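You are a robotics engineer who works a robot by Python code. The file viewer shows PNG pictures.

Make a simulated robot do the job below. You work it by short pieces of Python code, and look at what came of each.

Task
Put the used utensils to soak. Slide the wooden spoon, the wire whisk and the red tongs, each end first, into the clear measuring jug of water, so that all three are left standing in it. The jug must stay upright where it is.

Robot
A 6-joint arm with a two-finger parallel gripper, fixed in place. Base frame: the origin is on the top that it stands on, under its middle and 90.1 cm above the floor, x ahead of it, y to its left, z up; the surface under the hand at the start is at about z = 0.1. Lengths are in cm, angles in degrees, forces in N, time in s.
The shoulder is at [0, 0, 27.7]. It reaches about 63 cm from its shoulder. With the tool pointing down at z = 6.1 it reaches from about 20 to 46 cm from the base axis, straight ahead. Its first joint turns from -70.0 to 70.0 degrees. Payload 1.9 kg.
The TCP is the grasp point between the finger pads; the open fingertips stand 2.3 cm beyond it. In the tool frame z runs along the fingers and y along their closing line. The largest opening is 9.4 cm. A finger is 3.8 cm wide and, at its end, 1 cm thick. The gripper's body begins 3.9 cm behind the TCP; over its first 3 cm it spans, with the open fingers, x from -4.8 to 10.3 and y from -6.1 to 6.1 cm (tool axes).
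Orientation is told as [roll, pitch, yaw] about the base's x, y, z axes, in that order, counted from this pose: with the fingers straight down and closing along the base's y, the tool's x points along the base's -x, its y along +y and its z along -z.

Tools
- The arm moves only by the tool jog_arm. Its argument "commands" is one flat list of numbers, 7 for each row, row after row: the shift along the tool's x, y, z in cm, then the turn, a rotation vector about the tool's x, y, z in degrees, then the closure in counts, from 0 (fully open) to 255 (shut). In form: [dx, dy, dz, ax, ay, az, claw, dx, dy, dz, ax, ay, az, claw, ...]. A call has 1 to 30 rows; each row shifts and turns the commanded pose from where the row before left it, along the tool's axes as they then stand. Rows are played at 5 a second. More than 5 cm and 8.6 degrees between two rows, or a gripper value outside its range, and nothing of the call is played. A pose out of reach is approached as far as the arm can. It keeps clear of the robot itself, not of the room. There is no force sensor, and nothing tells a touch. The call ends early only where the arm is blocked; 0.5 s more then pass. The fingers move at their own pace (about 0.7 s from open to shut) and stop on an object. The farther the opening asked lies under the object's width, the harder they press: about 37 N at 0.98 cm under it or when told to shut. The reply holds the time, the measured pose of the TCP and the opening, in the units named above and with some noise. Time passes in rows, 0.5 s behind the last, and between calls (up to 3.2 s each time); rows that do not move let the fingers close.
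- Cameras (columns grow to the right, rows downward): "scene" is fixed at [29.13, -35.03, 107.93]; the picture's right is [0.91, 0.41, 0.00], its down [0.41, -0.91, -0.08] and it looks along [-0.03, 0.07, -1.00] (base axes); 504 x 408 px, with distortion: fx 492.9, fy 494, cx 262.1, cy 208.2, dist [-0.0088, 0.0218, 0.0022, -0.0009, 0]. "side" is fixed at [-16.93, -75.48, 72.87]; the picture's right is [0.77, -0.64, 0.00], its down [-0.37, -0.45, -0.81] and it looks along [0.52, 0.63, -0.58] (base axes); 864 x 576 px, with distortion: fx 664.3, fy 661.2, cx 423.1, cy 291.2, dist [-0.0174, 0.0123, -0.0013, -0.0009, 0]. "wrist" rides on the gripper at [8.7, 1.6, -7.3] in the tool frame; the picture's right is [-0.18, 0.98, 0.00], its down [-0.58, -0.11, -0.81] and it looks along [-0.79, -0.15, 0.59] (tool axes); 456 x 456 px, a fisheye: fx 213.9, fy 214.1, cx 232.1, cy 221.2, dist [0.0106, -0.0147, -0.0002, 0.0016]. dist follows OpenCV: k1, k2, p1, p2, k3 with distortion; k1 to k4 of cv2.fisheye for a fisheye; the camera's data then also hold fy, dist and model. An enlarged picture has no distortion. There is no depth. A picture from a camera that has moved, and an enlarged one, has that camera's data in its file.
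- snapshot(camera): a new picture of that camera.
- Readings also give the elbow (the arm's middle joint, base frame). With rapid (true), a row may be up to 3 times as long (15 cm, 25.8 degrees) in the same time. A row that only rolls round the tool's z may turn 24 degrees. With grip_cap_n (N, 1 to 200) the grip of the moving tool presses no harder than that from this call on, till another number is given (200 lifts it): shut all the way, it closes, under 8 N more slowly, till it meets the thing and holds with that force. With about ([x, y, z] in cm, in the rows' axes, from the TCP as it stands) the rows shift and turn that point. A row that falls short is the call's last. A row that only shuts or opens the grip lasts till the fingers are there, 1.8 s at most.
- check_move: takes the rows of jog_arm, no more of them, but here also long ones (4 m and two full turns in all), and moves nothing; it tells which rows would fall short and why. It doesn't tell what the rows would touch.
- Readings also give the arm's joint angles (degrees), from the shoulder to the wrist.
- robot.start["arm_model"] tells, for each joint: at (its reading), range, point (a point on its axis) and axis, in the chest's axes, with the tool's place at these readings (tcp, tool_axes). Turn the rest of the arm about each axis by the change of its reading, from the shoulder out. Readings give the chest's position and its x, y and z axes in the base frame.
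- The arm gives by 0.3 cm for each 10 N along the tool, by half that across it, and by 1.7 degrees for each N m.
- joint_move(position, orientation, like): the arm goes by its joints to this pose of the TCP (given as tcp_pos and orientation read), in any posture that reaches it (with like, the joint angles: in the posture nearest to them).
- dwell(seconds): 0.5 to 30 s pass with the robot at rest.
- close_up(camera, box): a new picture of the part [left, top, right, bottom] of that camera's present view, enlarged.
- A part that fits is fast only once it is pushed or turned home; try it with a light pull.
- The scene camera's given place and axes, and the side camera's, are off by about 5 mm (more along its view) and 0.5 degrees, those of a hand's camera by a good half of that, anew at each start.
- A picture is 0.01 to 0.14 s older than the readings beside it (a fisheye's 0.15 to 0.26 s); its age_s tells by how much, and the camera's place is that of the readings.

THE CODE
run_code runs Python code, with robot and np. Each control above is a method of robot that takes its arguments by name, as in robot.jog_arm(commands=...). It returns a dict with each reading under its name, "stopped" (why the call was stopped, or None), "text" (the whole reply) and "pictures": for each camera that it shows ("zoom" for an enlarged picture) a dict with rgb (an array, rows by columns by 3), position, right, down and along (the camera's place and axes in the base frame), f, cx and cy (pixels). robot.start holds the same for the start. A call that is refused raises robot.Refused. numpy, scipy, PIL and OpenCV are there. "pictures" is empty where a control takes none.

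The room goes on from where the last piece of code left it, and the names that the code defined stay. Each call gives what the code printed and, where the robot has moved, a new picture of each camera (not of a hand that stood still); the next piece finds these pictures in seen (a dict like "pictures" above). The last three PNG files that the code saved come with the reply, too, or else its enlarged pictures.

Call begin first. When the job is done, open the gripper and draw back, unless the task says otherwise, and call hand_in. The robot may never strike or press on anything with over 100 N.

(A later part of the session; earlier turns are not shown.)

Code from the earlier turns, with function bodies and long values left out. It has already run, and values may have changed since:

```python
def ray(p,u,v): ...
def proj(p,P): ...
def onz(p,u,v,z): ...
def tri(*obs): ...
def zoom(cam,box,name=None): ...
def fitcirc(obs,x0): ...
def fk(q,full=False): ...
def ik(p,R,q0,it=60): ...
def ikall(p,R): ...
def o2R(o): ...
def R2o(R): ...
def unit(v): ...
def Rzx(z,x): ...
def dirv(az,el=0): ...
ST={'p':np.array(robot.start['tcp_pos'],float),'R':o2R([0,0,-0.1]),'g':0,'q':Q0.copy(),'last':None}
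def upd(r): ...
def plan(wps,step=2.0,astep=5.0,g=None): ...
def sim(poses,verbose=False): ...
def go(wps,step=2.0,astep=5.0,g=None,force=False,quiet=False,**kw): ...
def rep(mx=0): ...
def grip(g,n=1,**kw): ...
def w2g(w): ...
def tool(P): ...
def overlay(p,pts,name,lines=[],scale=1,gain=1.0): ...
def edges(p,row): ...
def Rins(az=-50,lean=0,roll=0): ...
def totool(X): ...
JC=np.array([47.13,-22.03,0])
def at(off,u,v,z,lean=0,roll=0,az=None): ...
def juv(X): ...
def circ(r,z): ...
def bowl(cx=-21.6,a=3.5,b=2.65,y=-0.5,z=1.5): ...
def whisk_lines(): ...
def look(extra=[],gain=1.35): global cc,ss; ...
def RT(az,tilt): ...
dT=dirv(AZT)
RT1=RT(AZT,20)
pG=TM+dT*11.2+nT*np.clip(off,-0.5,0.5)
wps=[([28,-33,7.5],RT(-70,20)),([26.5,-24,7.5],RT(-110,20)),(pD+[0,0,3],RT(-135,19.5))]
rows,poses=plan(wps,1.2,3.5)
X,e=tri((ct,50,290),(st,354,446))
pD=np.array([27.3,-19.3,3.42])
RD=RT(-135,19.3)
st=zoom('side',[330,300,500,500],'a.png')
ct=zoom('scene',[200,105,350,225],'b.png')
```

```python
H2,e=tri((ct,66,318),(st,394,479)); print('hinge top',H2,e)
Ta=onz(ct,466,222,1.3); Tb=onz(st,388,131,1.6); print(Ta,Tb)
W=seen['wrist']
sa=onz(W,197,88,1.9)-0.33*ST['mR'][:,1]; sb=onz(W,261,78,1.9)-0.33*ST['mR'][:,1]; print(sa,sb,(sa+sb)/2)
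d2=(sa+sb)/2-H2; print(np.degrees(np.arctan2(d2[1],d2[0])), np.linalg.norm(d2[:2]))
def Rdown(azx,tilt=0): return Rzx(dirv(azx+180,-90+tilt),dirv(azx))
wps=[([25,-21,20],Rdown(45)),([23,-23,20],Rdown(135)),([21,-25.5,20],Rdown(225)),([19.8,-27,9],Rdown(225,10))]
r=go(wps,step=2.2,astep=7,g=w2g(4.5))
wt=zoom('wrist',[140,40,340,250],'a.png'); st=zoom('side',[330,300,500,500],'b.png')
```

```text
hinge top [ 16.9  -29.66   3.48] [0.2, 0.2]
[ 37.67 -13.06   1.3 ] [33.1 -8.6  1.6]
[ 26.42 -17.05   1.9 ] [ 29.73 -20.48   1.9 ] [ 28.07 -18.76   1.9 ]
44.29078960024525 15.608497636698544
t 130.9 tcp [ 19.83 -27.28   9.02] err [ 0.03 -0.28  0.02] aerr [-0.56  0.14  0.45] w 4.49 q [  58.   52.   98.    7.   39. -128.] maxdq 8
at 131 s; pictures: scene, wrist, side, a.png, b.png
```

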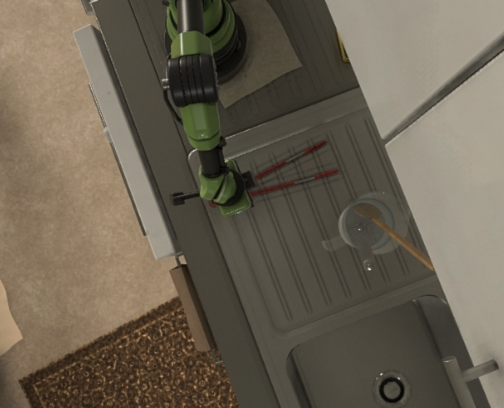

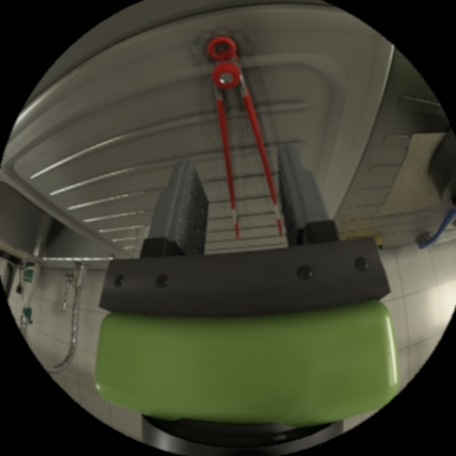

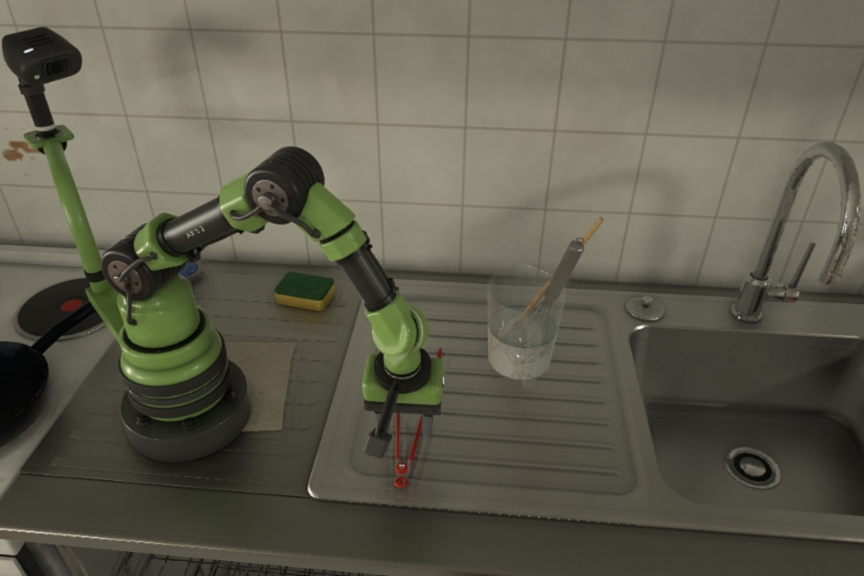

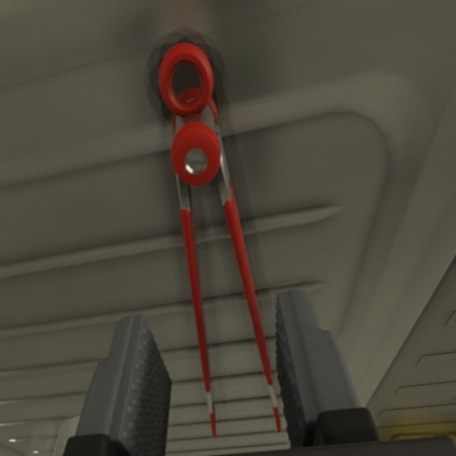

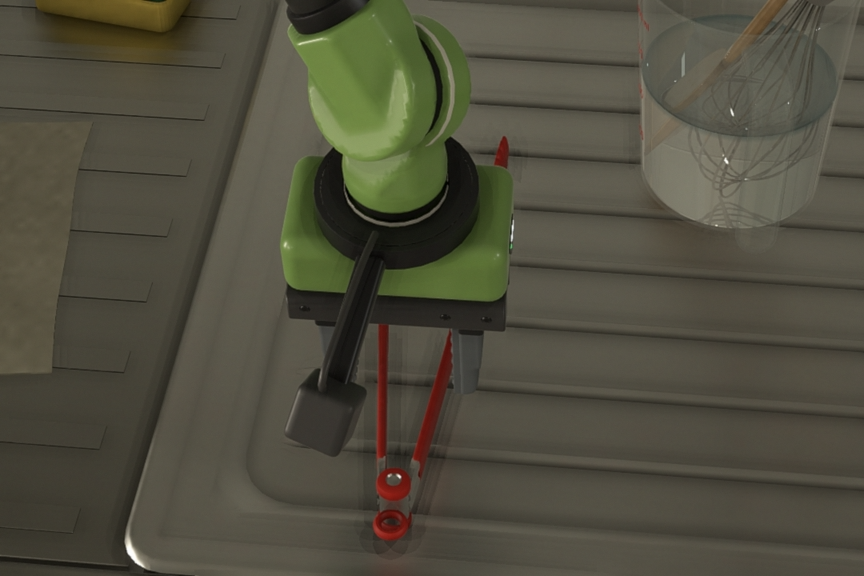

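```python
cor=-0.33*ST['mR'][:,1]
h=onz(wt,196,161,2.8)+cor; a=onz(wt,186,210,2.2)+cor; b=onz(wt,229,201,2.2)+cor; c=onz(wt,209,392,1.9)+cor; d=onz(wt,272,385,1.9)+cor
print(h,(a+b)/2,(c+d)/2,[X[0]-X[1] for X in (h,(a+b)/2,(c+d)/2)])
R2=Rdown(224.7,10); pG2=np.array([20.1,-26.55,3.1])
r=go([(pG2+[0,0,3],R2),(pG2,R2)],step=0.7)
wt=zoom('wrist',[140,40,340,250],'a.png')
for w in (2.8,2.2,1.7):
    grip(w2g(w),1,grip_cap_n=32)
grip(255,4)
wt=zoom('wrist',[140,40,340,250],'b.png')
```

```text
[ 16.73 -29.92   2.8 ] [ 17.98 -28.56   2.2 ] [ 28.47 -17.87   1.9 ] [np.float64(46.65108050411199), np.float64(46.53759917834332), np.float64(46.34785642627958)]
t 133.4 tcp [ 19.99 -26.66   3.29] err [-0.11 -0.11  0.19] aerr [-0.56  0.15  0.25] w 4.49 q [  58.   62.   96.   15.   29. -130.] maxdq 1
t 133.9 tcp [ 19.99 -26.66   3.29] err [-0.11 -0.11  0.19] aerr [-0.56  0.15  0.25] w 2.97 q [  58.   62.   96.   15.   29. -130.] maxdq 0
t 134.5 tcp [ 19.99 -26.66   3.29] err [-0.11 -0.11  0.19] aerr [-0.56  0.15  0.25] w 2.37 q [  58.   62.   96.   15.   29. -130.] maxdq 0
t 135.1 tcp [ 19.99 -26.67   3.29] err [-0.11 -0.12  0.19] aerr [-0.56  0.29  0.07] w 1.85 q [  58.   62.   96.   15.   29. -130.] maxdq 0
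t 136.3 tcp [ 19.99 -26.66   3.29] err [-0.11 -0.11  0.19] aerr [-0.56  0.43  0.08] w 1.43 q [  58.   62.   96.   15.   29. -130.] maxdq 0
at 136 s; pictures: scene, wrist, side, a.png, b.png
```

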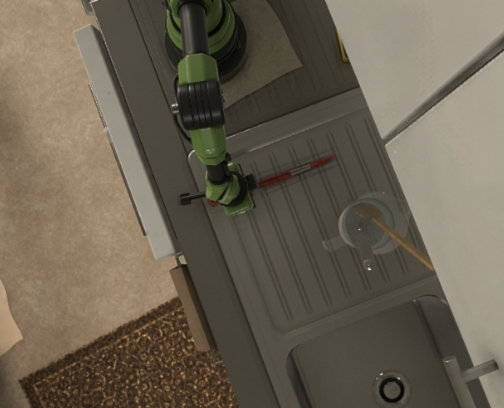

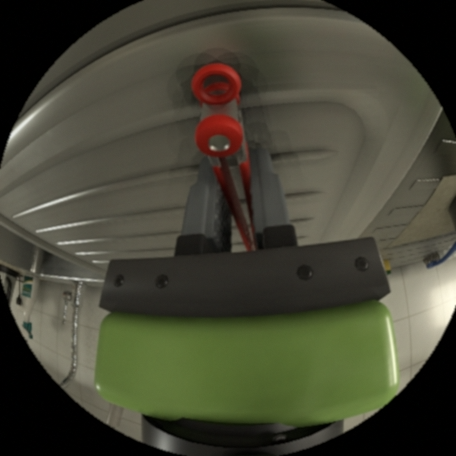

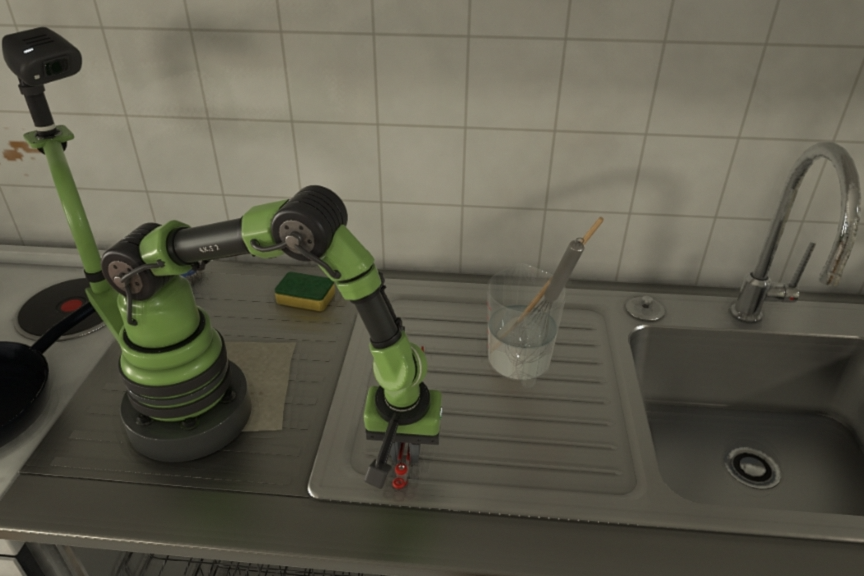

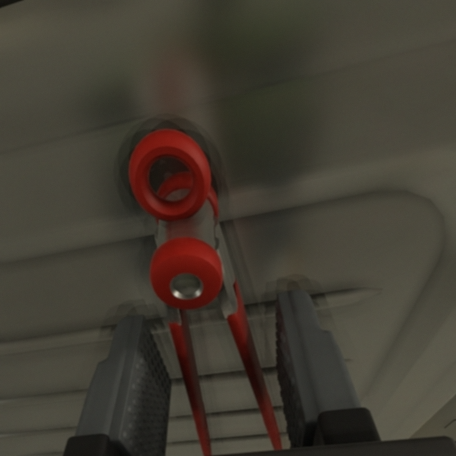

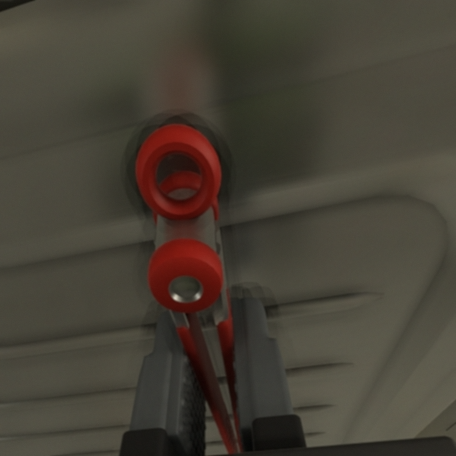

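```python
r=go([(pG2+[0,0,5],R2)],step=0.8)
r=robot.dwell(seconds=1.0)
wt=zoom('wrist',[140,40,340,250],'b.png')
```

```text
t 138.2 tcp [ 19.95 -26.7    8.11] err [-0.15 -0.15  0.01] aerr [-0.21  0.21  0.  ] w 1.43 q [  58.   53.   99.    9.   37. -128.] maxdq 1
at 139 s; pictures: scene, wrist, side, b.png
```

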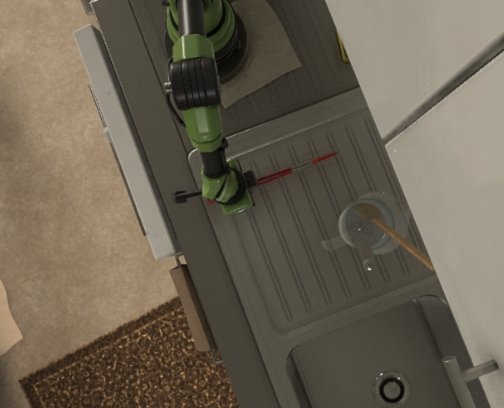

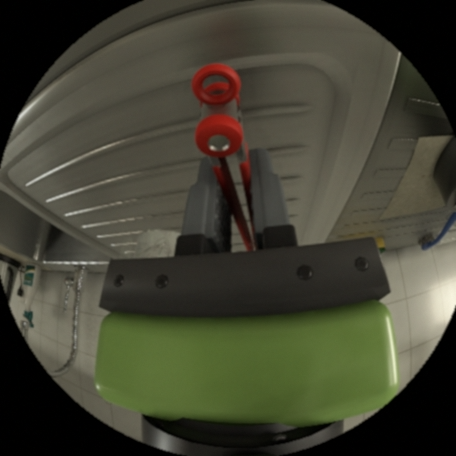

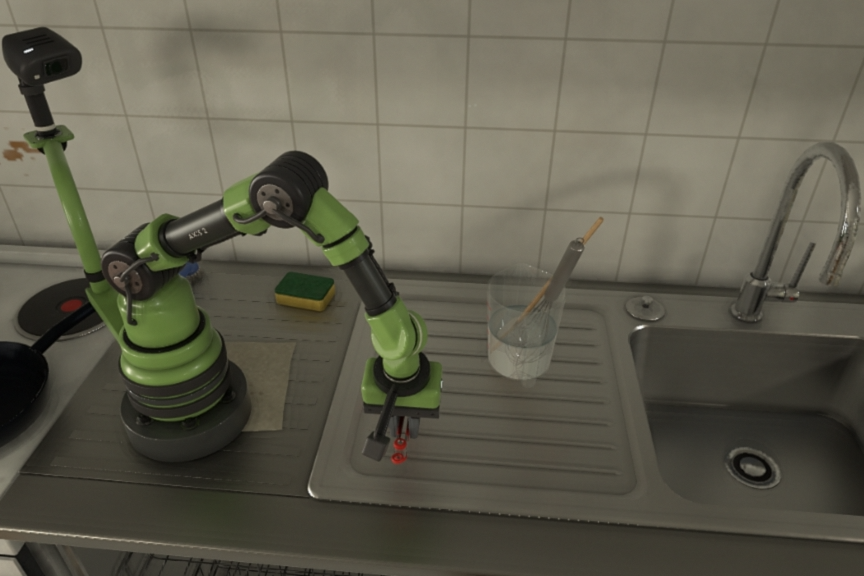

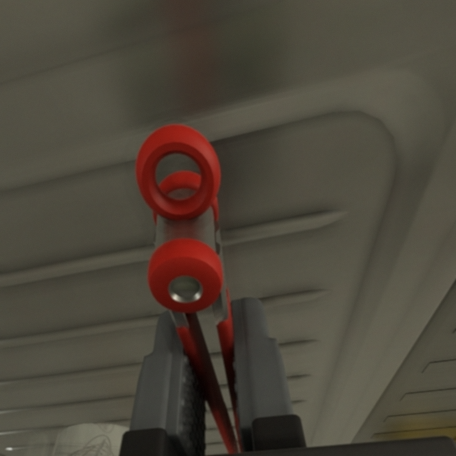

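```python
TP=[-21.2,0,5.6]
wps=[([20,-24,29],R2),([34,-21,39.5],Rins(-62,10))]
rows,poses=plan(wps,1.8,4); print(sim(poses))
tips=np.array([p+R@TP for p,R in poses]); print('min dist',np.hypot(*(tips-JC)[:,:2].T).min(),'min z late',tips[12:,2].min())
r=go(wps,step=1.8,astep=4)
c9=zoom('scene',[285,150,385,230],'a.png')
s11=zoom('side',[410,100,590,335],'b.png')
```

```text
(True, np.float64(5.20514739214147), array([  13.84,   15.02,  109.62, -123.17,   58.75,  -68.57]))
min dist 12.28331306314754 min z late 16.215245501498135
t 148.2 tcp [ 34.   -20.9   39.56] err [0.   0.1  0.06] aerr [-0.56 -0.02  0.02] w 1.43 q [  14.   15.  110. -124.   60.  -68.] maxdq 5
at 148 s; pictures: scene, wrist, side, a.png, b.png
```

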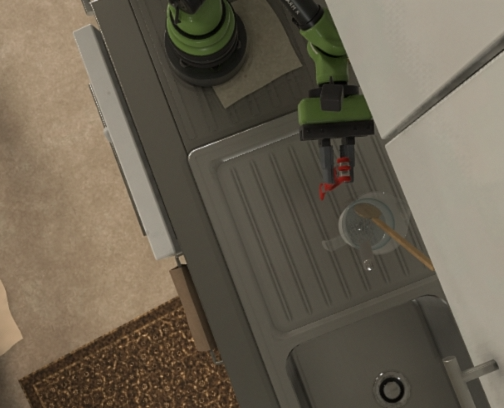

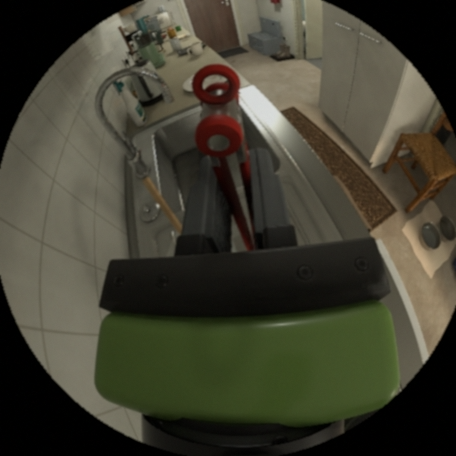

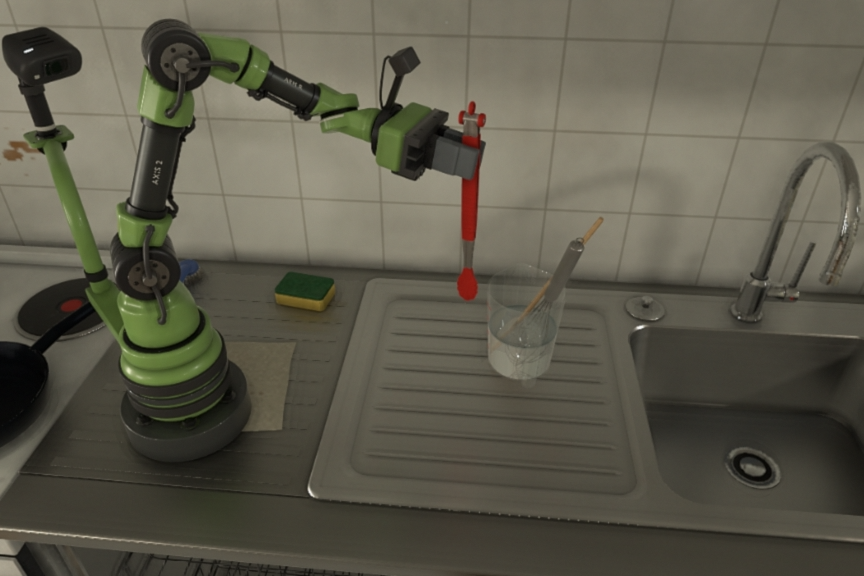

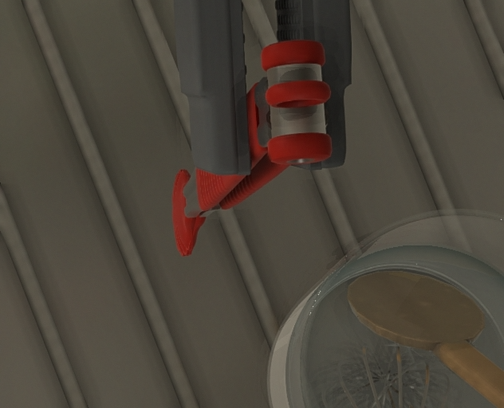

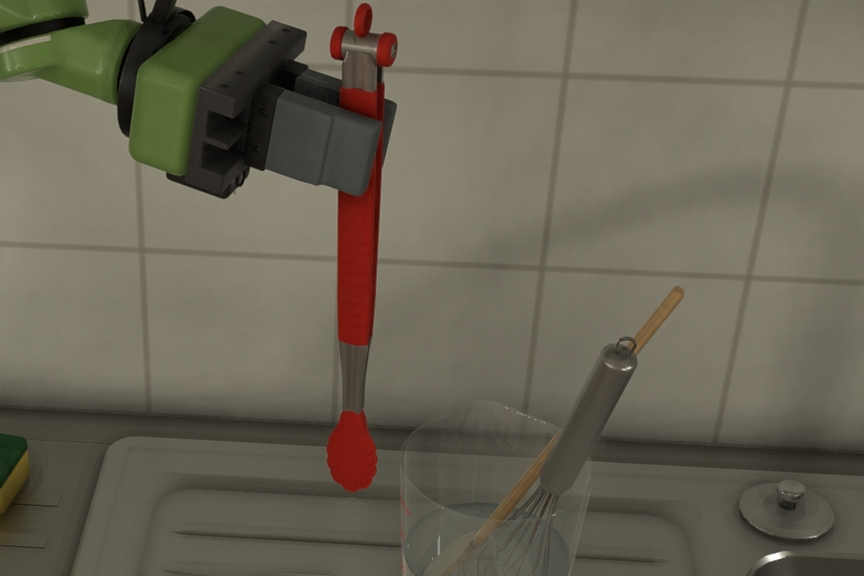

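```python
X,e=tri((c9,186,213),(s11,351,456)); print('blade',X,e,totool(X)); BL=totool(X)
Y,e=tri((c9,297,103),(s11,363,46)); print('hinge',Y,e,totool(Y)); HG=totool(Y)
ax=unit(X-Y); print('axis',ax)
ss_=np.arange(0,5,0.05); uv=proj(s11,X+ss_[:,None]*ax); k=np.argmin(np.abs(uv[:,1]-491)); print('tip beyond blade centre',ss_[k]); TP=totool(X+ss_[k]*ax); print(TP,np.linalg.norm(TP-HG))
print('blade width',50/s11['f']*((X-s11['position'])@s11['along']))
for args in [(-2.3,-2.4,16,10,0),(-2.3,-2.4,8,9,-1),(-2.3,-2.4,0.6,8,-3),(-2.3,-2.4,0.6,5,-7)]:
    p,R=at(TP,*args,az=-68); q,e=ik(p,R,ST['q']); print(args,p,q.round(0),round(e,2))
```

```text
blade [ 34.99 -21.76  20.04] [0.06, 0.06] [-19.05  -0.55   4.43]
hinge [ 34.84 -21.52  44.  ] [0.01, 0.01] [ 4.54 -0.43  0.2 ]
axis [ 0.01 -0.01 -1.  ]
tip beyond blade centre 2.45
[-21.46  -0.57   4.86] 26.411671477591035
blade width 2.8218831437754974
(-2.3, -2.4, 16, 10, 0) [ 42.9  -20.92  37.98] [   9.   37.   76. -111.   68.  -87.] 0.0
(-2.3, -2.4, 8, 9, -1) [ 42.4  -20.71  29.94] [   9.   45.   87. -124.   72.  -66.] 0.0
(-2.3, -2.4, 0.6, 8, -3) [ 41.56 -20.64  22.47] [   9.   55.   91. -135.   79.  -50.] 0.0
(-2.3, -2.4, 0.6, 5, -7) [ 39.74 -20.13  22.17] [   8.   55.   98. -140.   86.  -42.] 0.0
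at 148 s; pictures: none, as the robot has not moved
```

```python
TP=np.array([-21.46,-0.6,4.9]); AT=-80
def tong_lines():
    a=unit(HG-TP); b=np.cross(a,[0,1.,0]); t=np.linspace(0,2*np.pi,30)[:,None]
    return [tool(TP+2.3*a+2.3*np.cos(t)*a+1.4*np.sin(t)*b), tool([TP,HG])]
r=go([at(TP,-7,-4,17,10,0,az=-72),at(TP,-2.7,-2.3,16,10,0,az=AT)],step=1.0,astep=2.5)
r=go([at(TP,-2.7,-2.3,8.5,10,0,az=AT)],step=0.7)
look(tong_lines())
```

```text
t 150.9 tcp [ 42.72 -20.24  37.86] err [-0.15  0.1  -0.12] aerr [-0.41  0.03  0.21] w 1.43 q [   6.   45.   63. -110.   85. -100.] maxdq 7
t 153.7 tcp [ 42.76 -20.35  30.53] err [-0.11 -0.01  0.05] aerr [-0.5  -0.02  0.51] w 1.43 q [   6.   51.   72. -115.   84.  -83.] maxdq 2
at 154 s; pictures: scene, wrist, side, b.png, c.png
```

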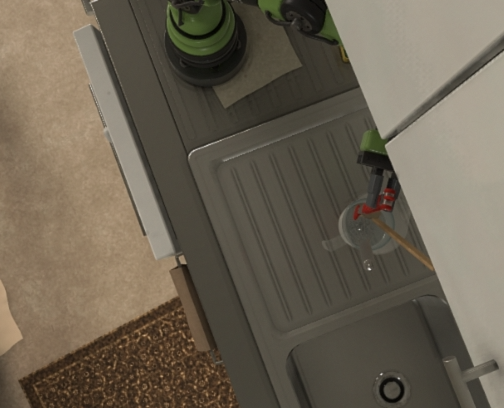

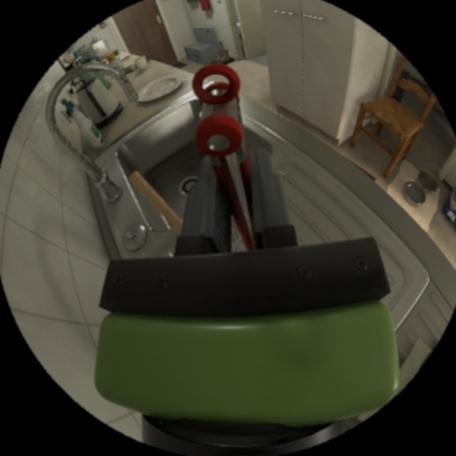

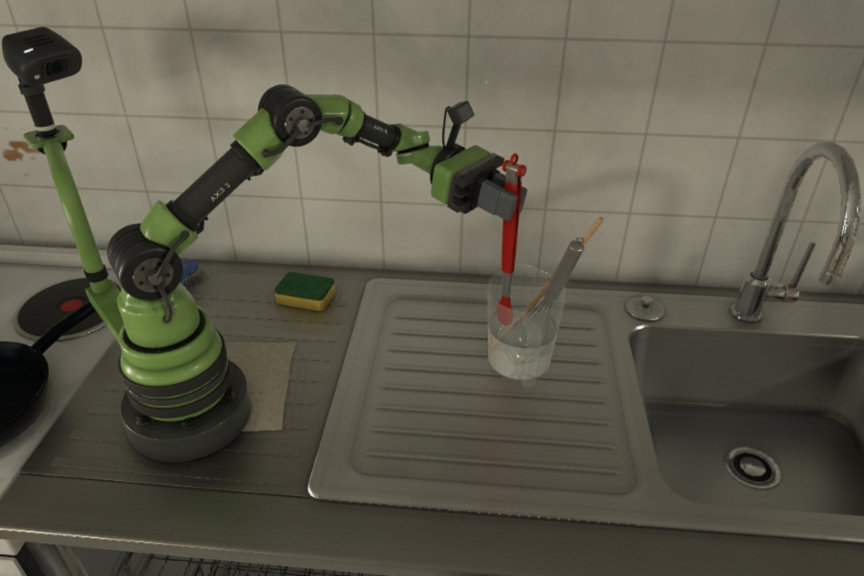

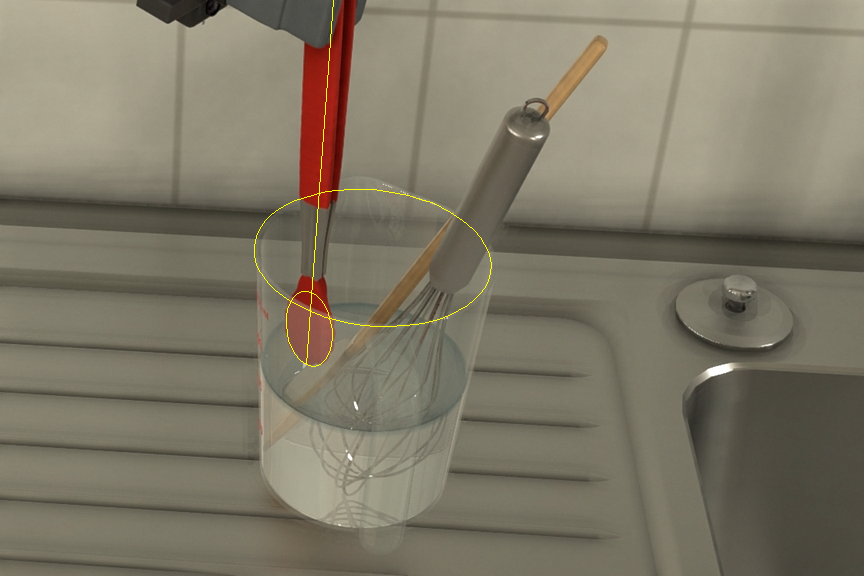

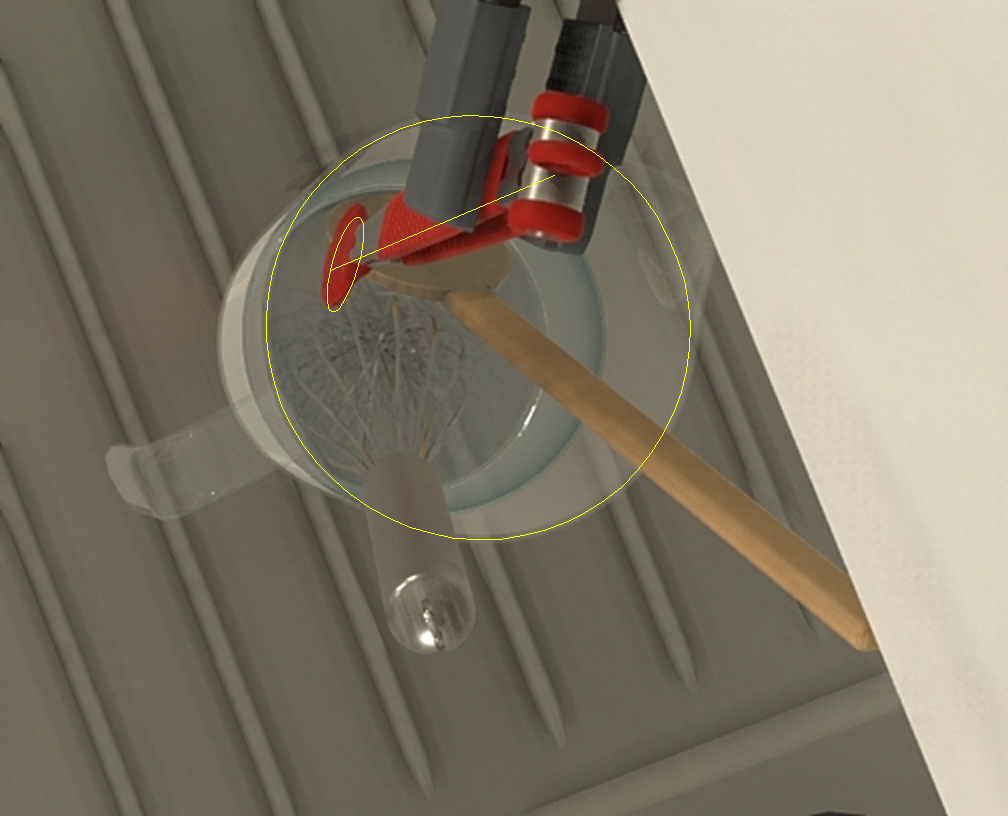

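```python
grip(255,2,grip_cap_n=20)
r=go([at(TP,-2.6,-2.4,5.5,9.5,-0.5,az=AT),at(TP,-2.5,-2.35,2.5,9,-1.5,az=AT)],step=0.4,astep=1)
look(tong_lines())
```

```text
t 154.1 tcp [ 42.77 -20.35  30.5 ] err [-0.1  -0.01  0.02] aerr [-0.41 -0.01  0.41] w 1.43 q [   6.   51.   72. -115.   84.  -83.] maxdq 0
t 157.9 tcp [ 42.19 -20.2   24.39] err [-0.14  0.05 -0.05] aerr [-0.13  0.32  0.13] w 1.43 q [   6.   58.   75. -120.   86.  -71.] maxdq 1
at 158 s; pictures: scene, wrist, side, b.png, c.png
```

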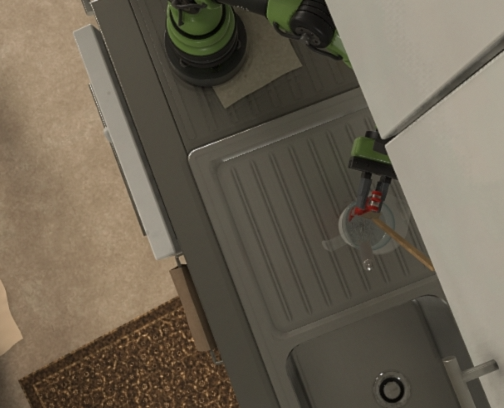

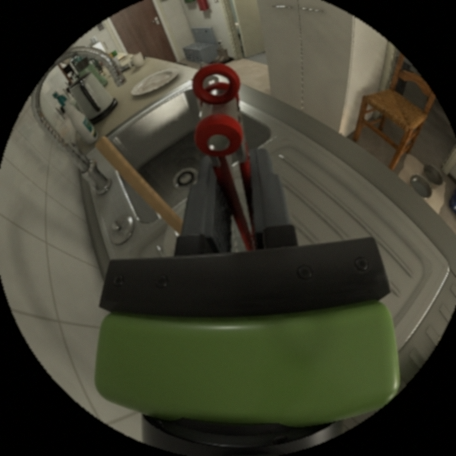

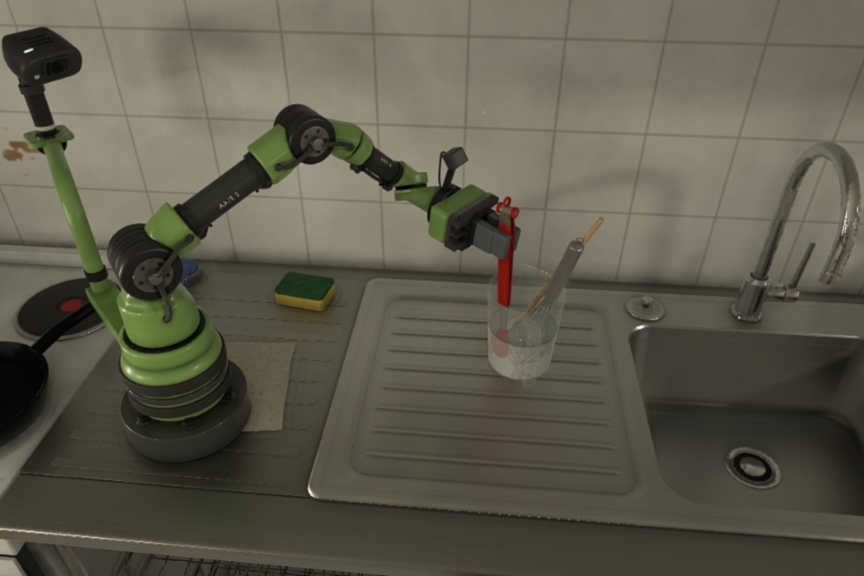

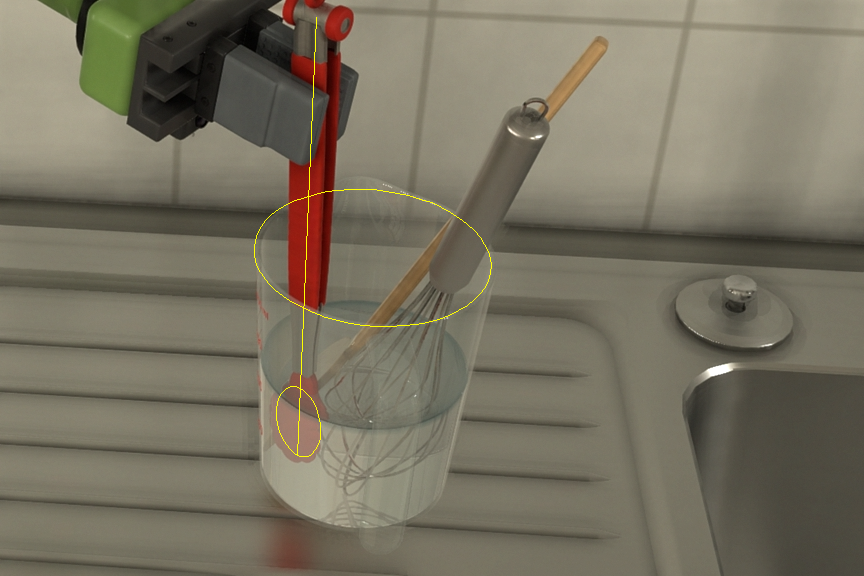

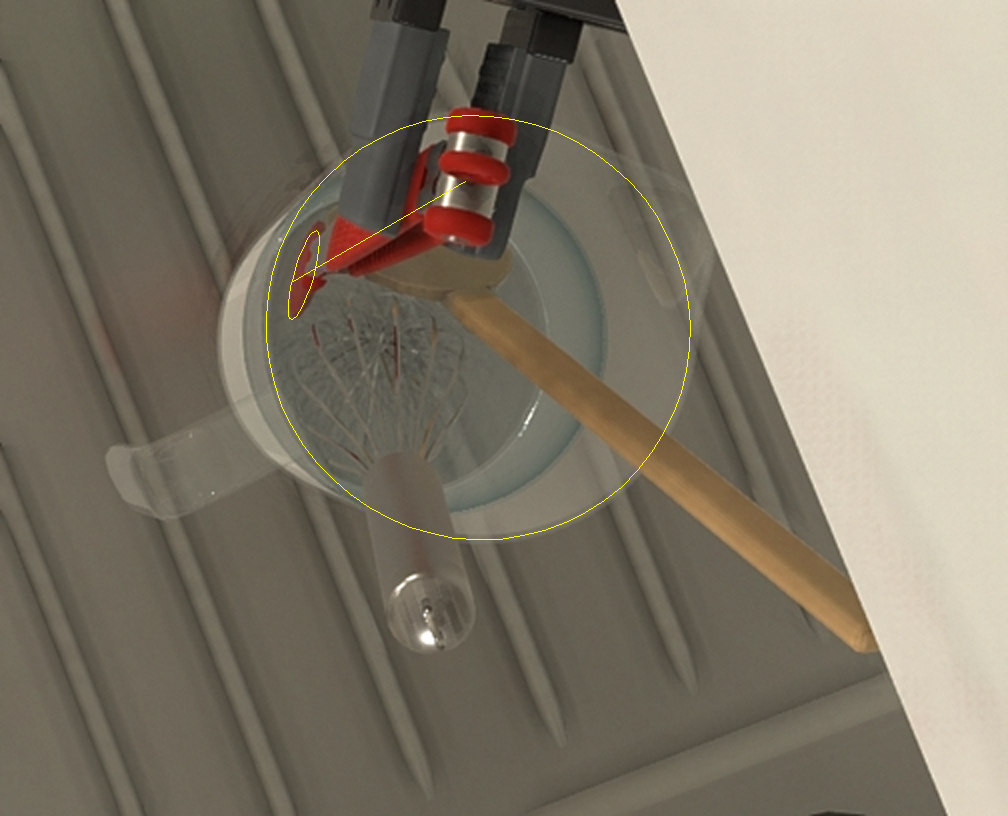

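```python
r=go([at(TP,-2.35,-2.2,0.55,8,-5.5,az=AT)],step=0.3,astep=0.8)
s_a=zoom('side',[450,180,640,395],'a.png')
grip(w2g(1.75),3)
grip(w2g(2.1),3)
look()
```

```text
t 160.3 tcp [ 40.87 -20.24  22.14] err [-0.11 -0.09 -0.19] aerr [-0.18  0.12  0.6 ] w 1.43 q [   6.   59.   82. -124.   87.  -59.] maxdq 1
t 161.1 tcp [ 40.9  -20.24  22.13] err [-0.08 -0.09 -0.2 ] aerr [-0.3   0.08  0.6 ] w 1.88 q [   6.   60.   82. -124.   87.  -59.] maxdq 0
t 162.1 tcp [ 40.88 -20.25  22.14] err [-0.1  -0.1  -0.19] aerr [-0.08 -0.15  0.39] w 2.2 q [   6.   59.   82. -124.   87.  -59.] maxdq 0
at 162 s; pictures: scene, wrist, side, a.png, b.png, c.png
```

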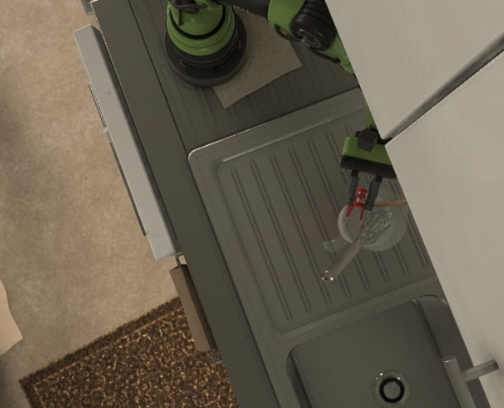

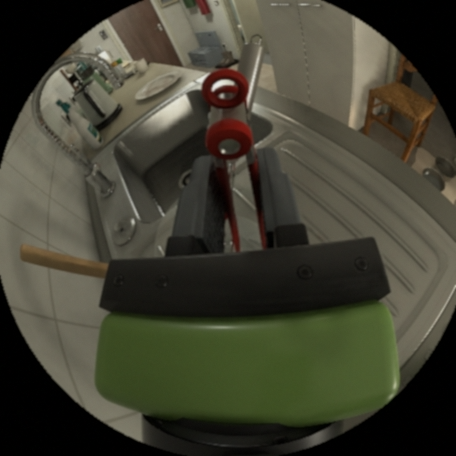

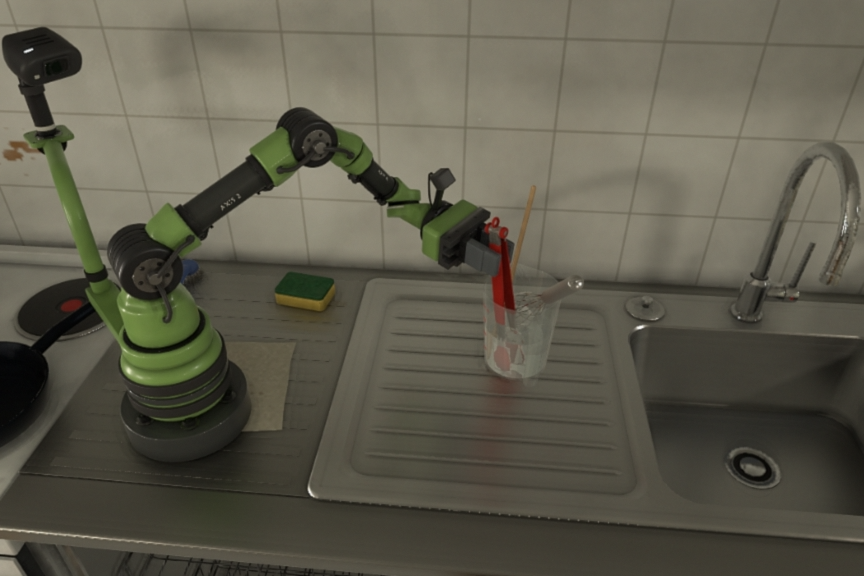

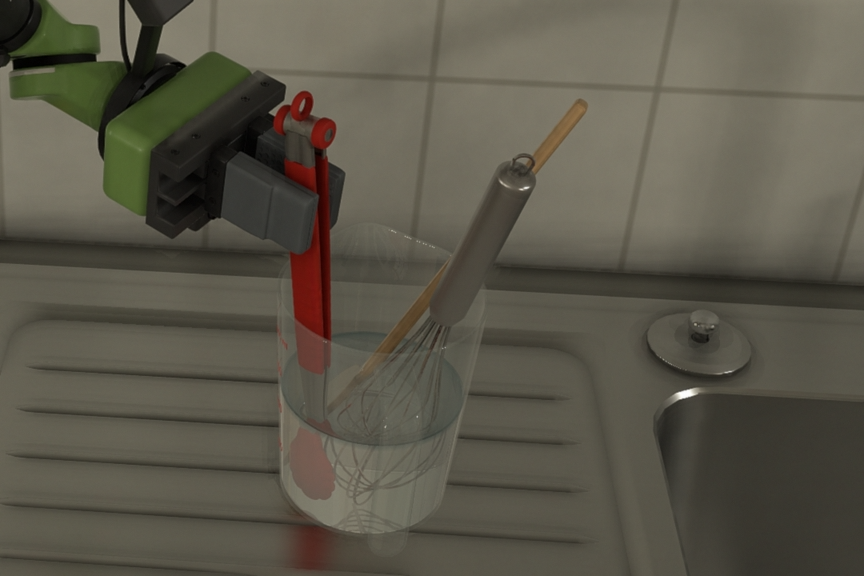

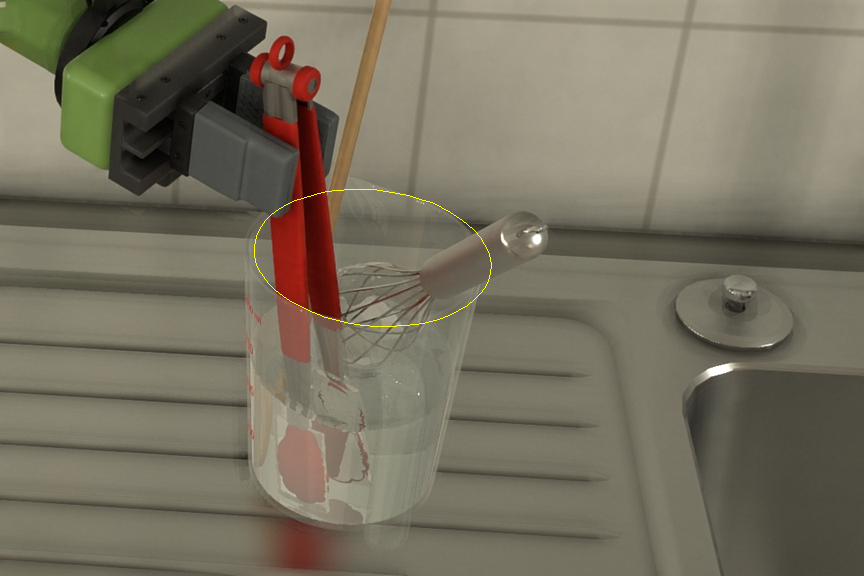

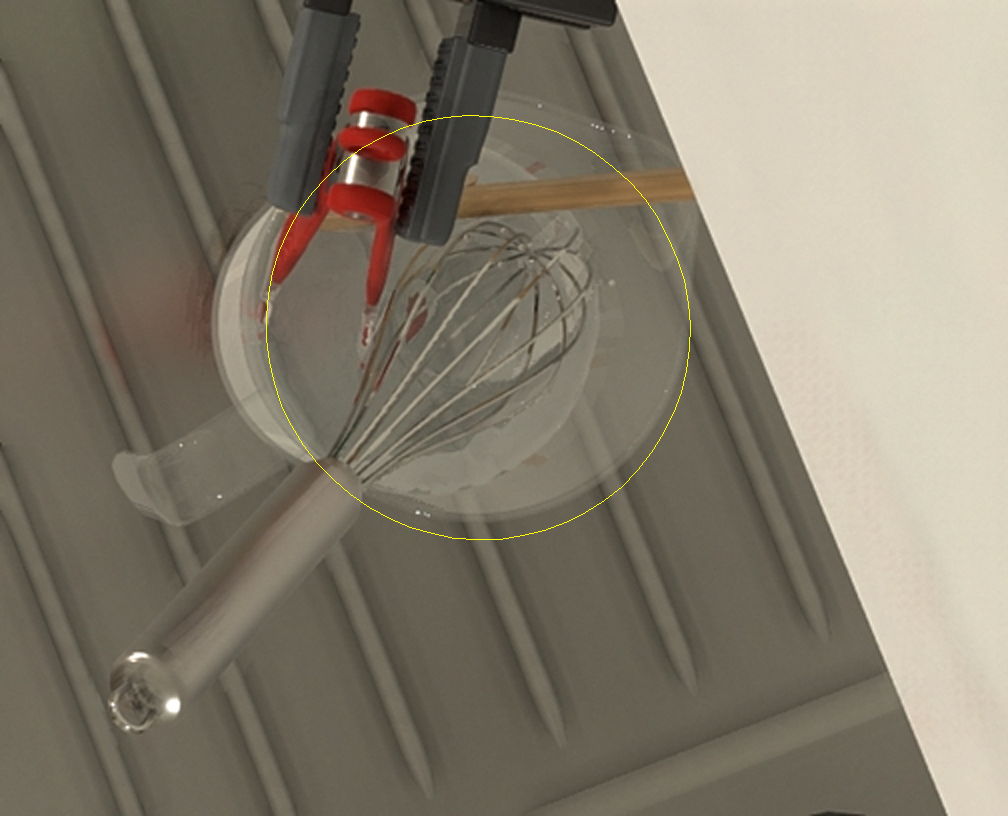

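```python
r=robot.dwell(seconds=1.0); upd(r); rep()
cc=zoom('scene',[300,170,440,310]); ss=zoom('side',[440,170,640,400])
overlay(ss,[],'b.png',lines=[circ(5.93,14.16)],gain=1.35)
overlay(cc,[],'c.png',lines=[circ(5.93,14.16)],gain=1.35,scale=2)
```

```text
t 166.8 tcp [ 40.88 -20.24  22.14] err [-0.1  -0.09 -0.19] aerr [-0.17 -0.11  0.49] w 2.2 q [   6.   59.   82. -124.   87.  -59.] maxdq 0
at 167 s; pictures: scene, wrist, side, b.png, c.png
```

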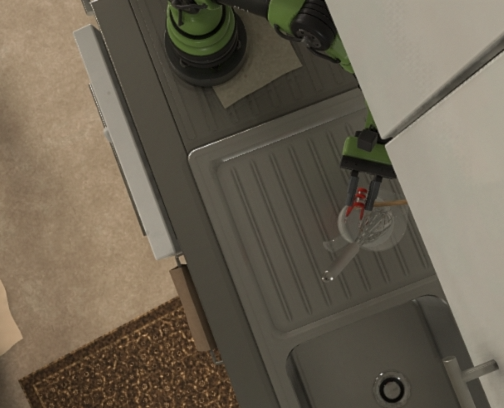

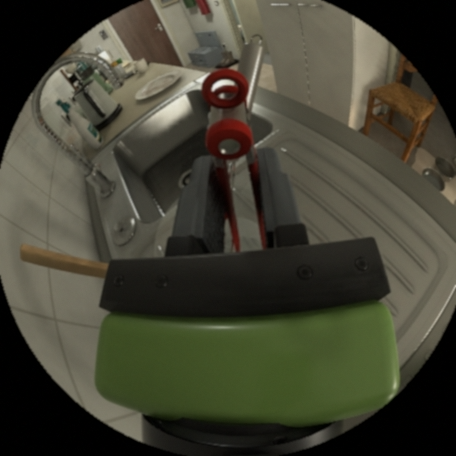

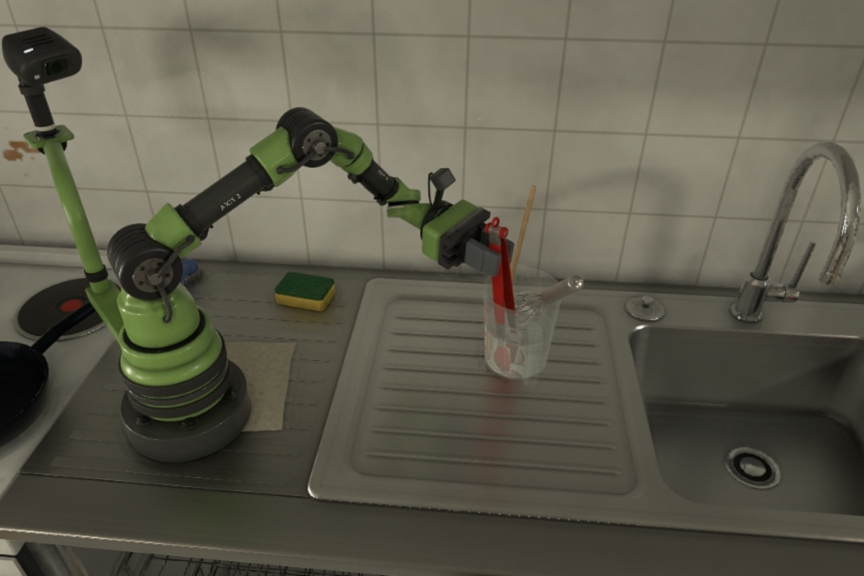

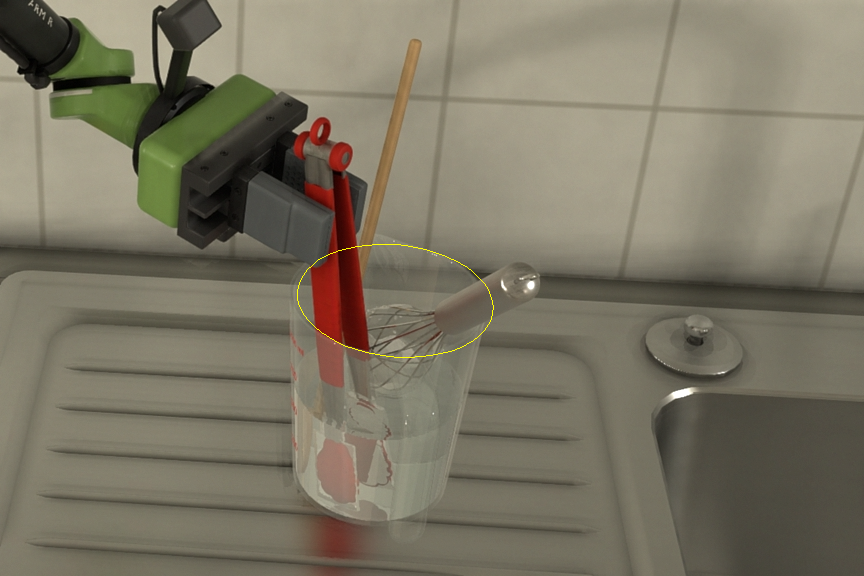

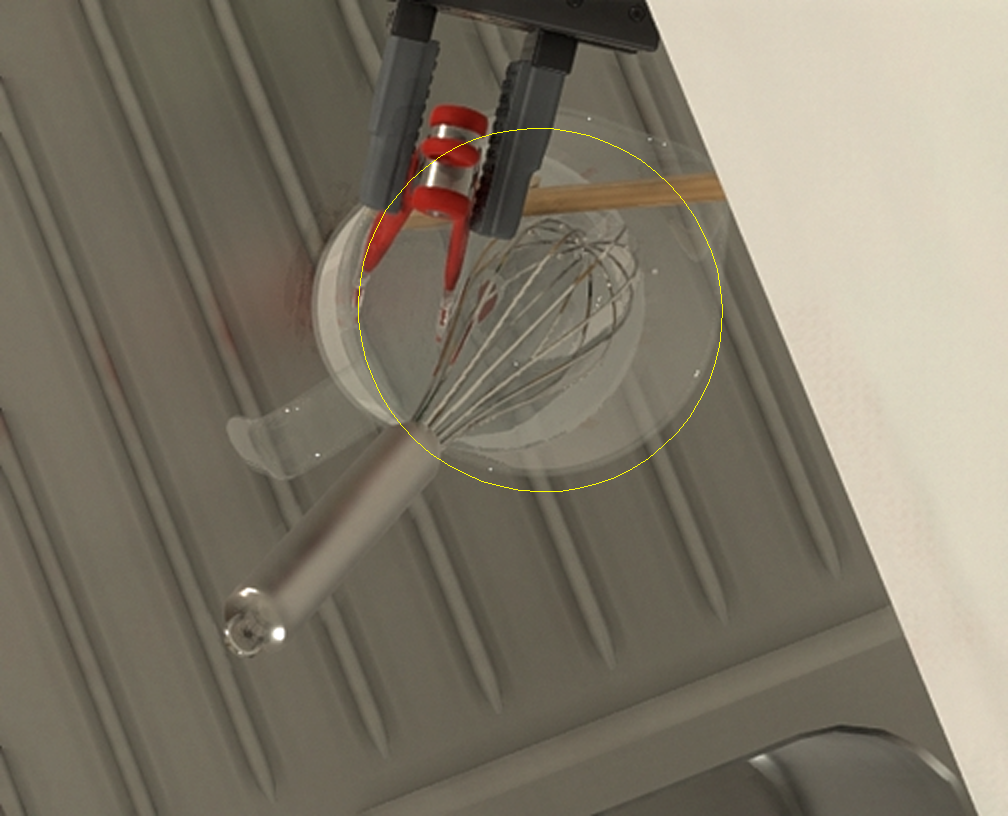

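```python
A2,e=tri((cc,124,314),(ss,521,282)); print('whisk top',juv(A2),e)
B2,e=tri((cc,215,217),(ss,441,319)); print('whisk neck',juv(B2),e)
d=unit(A2-B2); print('lean',np.degrees(np.arccos(d[2])),'az',np.degrees(np.arctan2(d[1],d[0])),'len',np.linalg.norm(A2-B2),'widest',juv(A2-22.1*d),'tip',juv(A2-27.4*d))
c1=zoom('scene',[325,185,415,265]); overlay(c1,[],'a.png',gain=1.5,scale=2)
s1=zoom('side',[470,255,590,390]); overlay(s1,[],'b.png',gain=1.5)
s1b=zoom('side',[440,300,620,450]); overlay(s1b,[],'c.png',gain=1.5)
```

```text
whisk top [  6.65 -13.04  25.27] [0.07, 0.07]
whisk neck [ 2.97 -4.96 16.58] [0.04, 0.04]
lean 45.62864344738239 az -117.48816613169038 len 12.426604524165073 widest [0.1  1.33 9.82] tip [-1.47  4.78  6.11]
at 172 s; pictures: a.png, b.png, c.png
```

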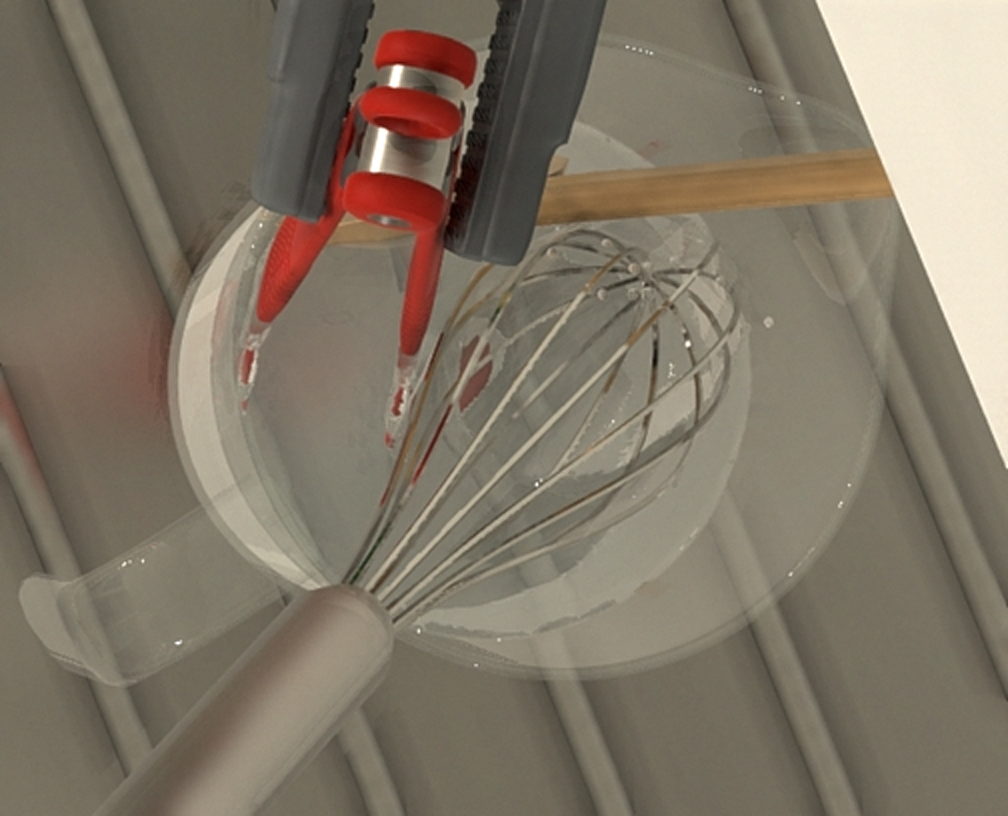

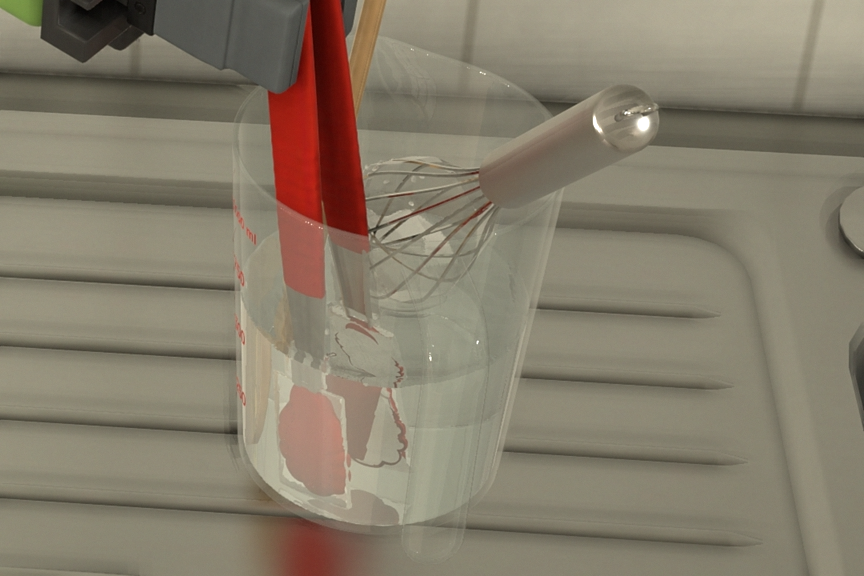

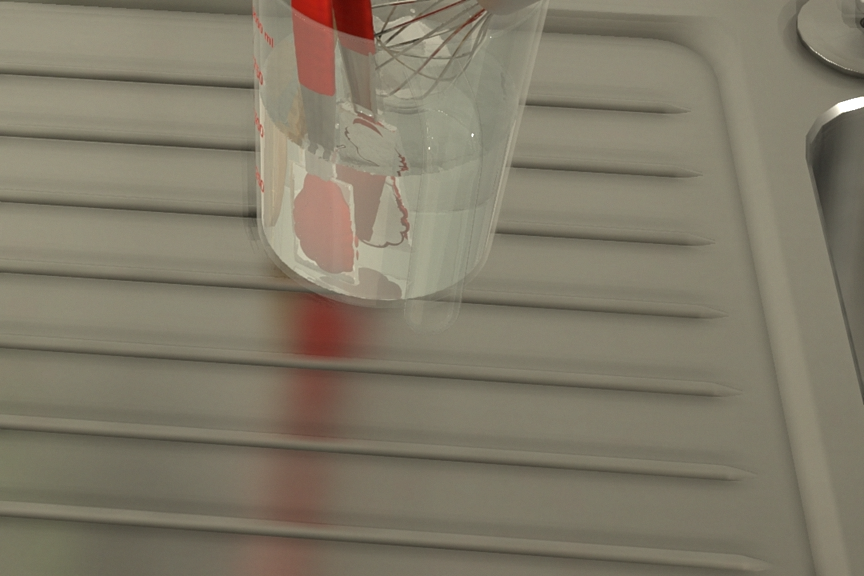

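```python
def look2(extra=[],gain=1.35):
    global cc,ss
    cc=zoom('scene',[300,170,440,310]); ss=zoom('side',[440,170,640,400])
    overlay(ss,[],'b.png',lines=extra,gain=gain)
    overlay(cc,[],'c.png',lines=extra,gain=gain,scale=2)
grip(w2g(1.75),3,grip_cap_n=20)
grip(255,4,grip_cap_n=28)
r=robot.dwell(seconds=1.5); upd(r); rep()
look2()
```

```text
t 175.9 tcp [ 40.88 -20.24  22.13] err [-0.1  -0.09 -0.2 ] aerr [-0.18 -0.14  0.48] w 1.89 q [   6.   60.   82. -124.   87.  -59.] maxdq 0
t 177.2 tcp [ 40.92 -20.26  22.11] err [-0.06 -0.11 -0.22] aerr [-0.31  0.32  0.41] w 1.43 q [   6.   60.   82. -124.   87.  -59.] maxdq 0
t 178.7 tcp [ 40.93 -20.25  22.12] err [-0.05 -0.1  -0.21] aerr [-0.32  0.29  0.51] w 1.43 q [   6.   60.   82. -124.   87.  -59.] maxdq 0
at 179 s; pictures: scene, wrist, side, b.png, c.png
```

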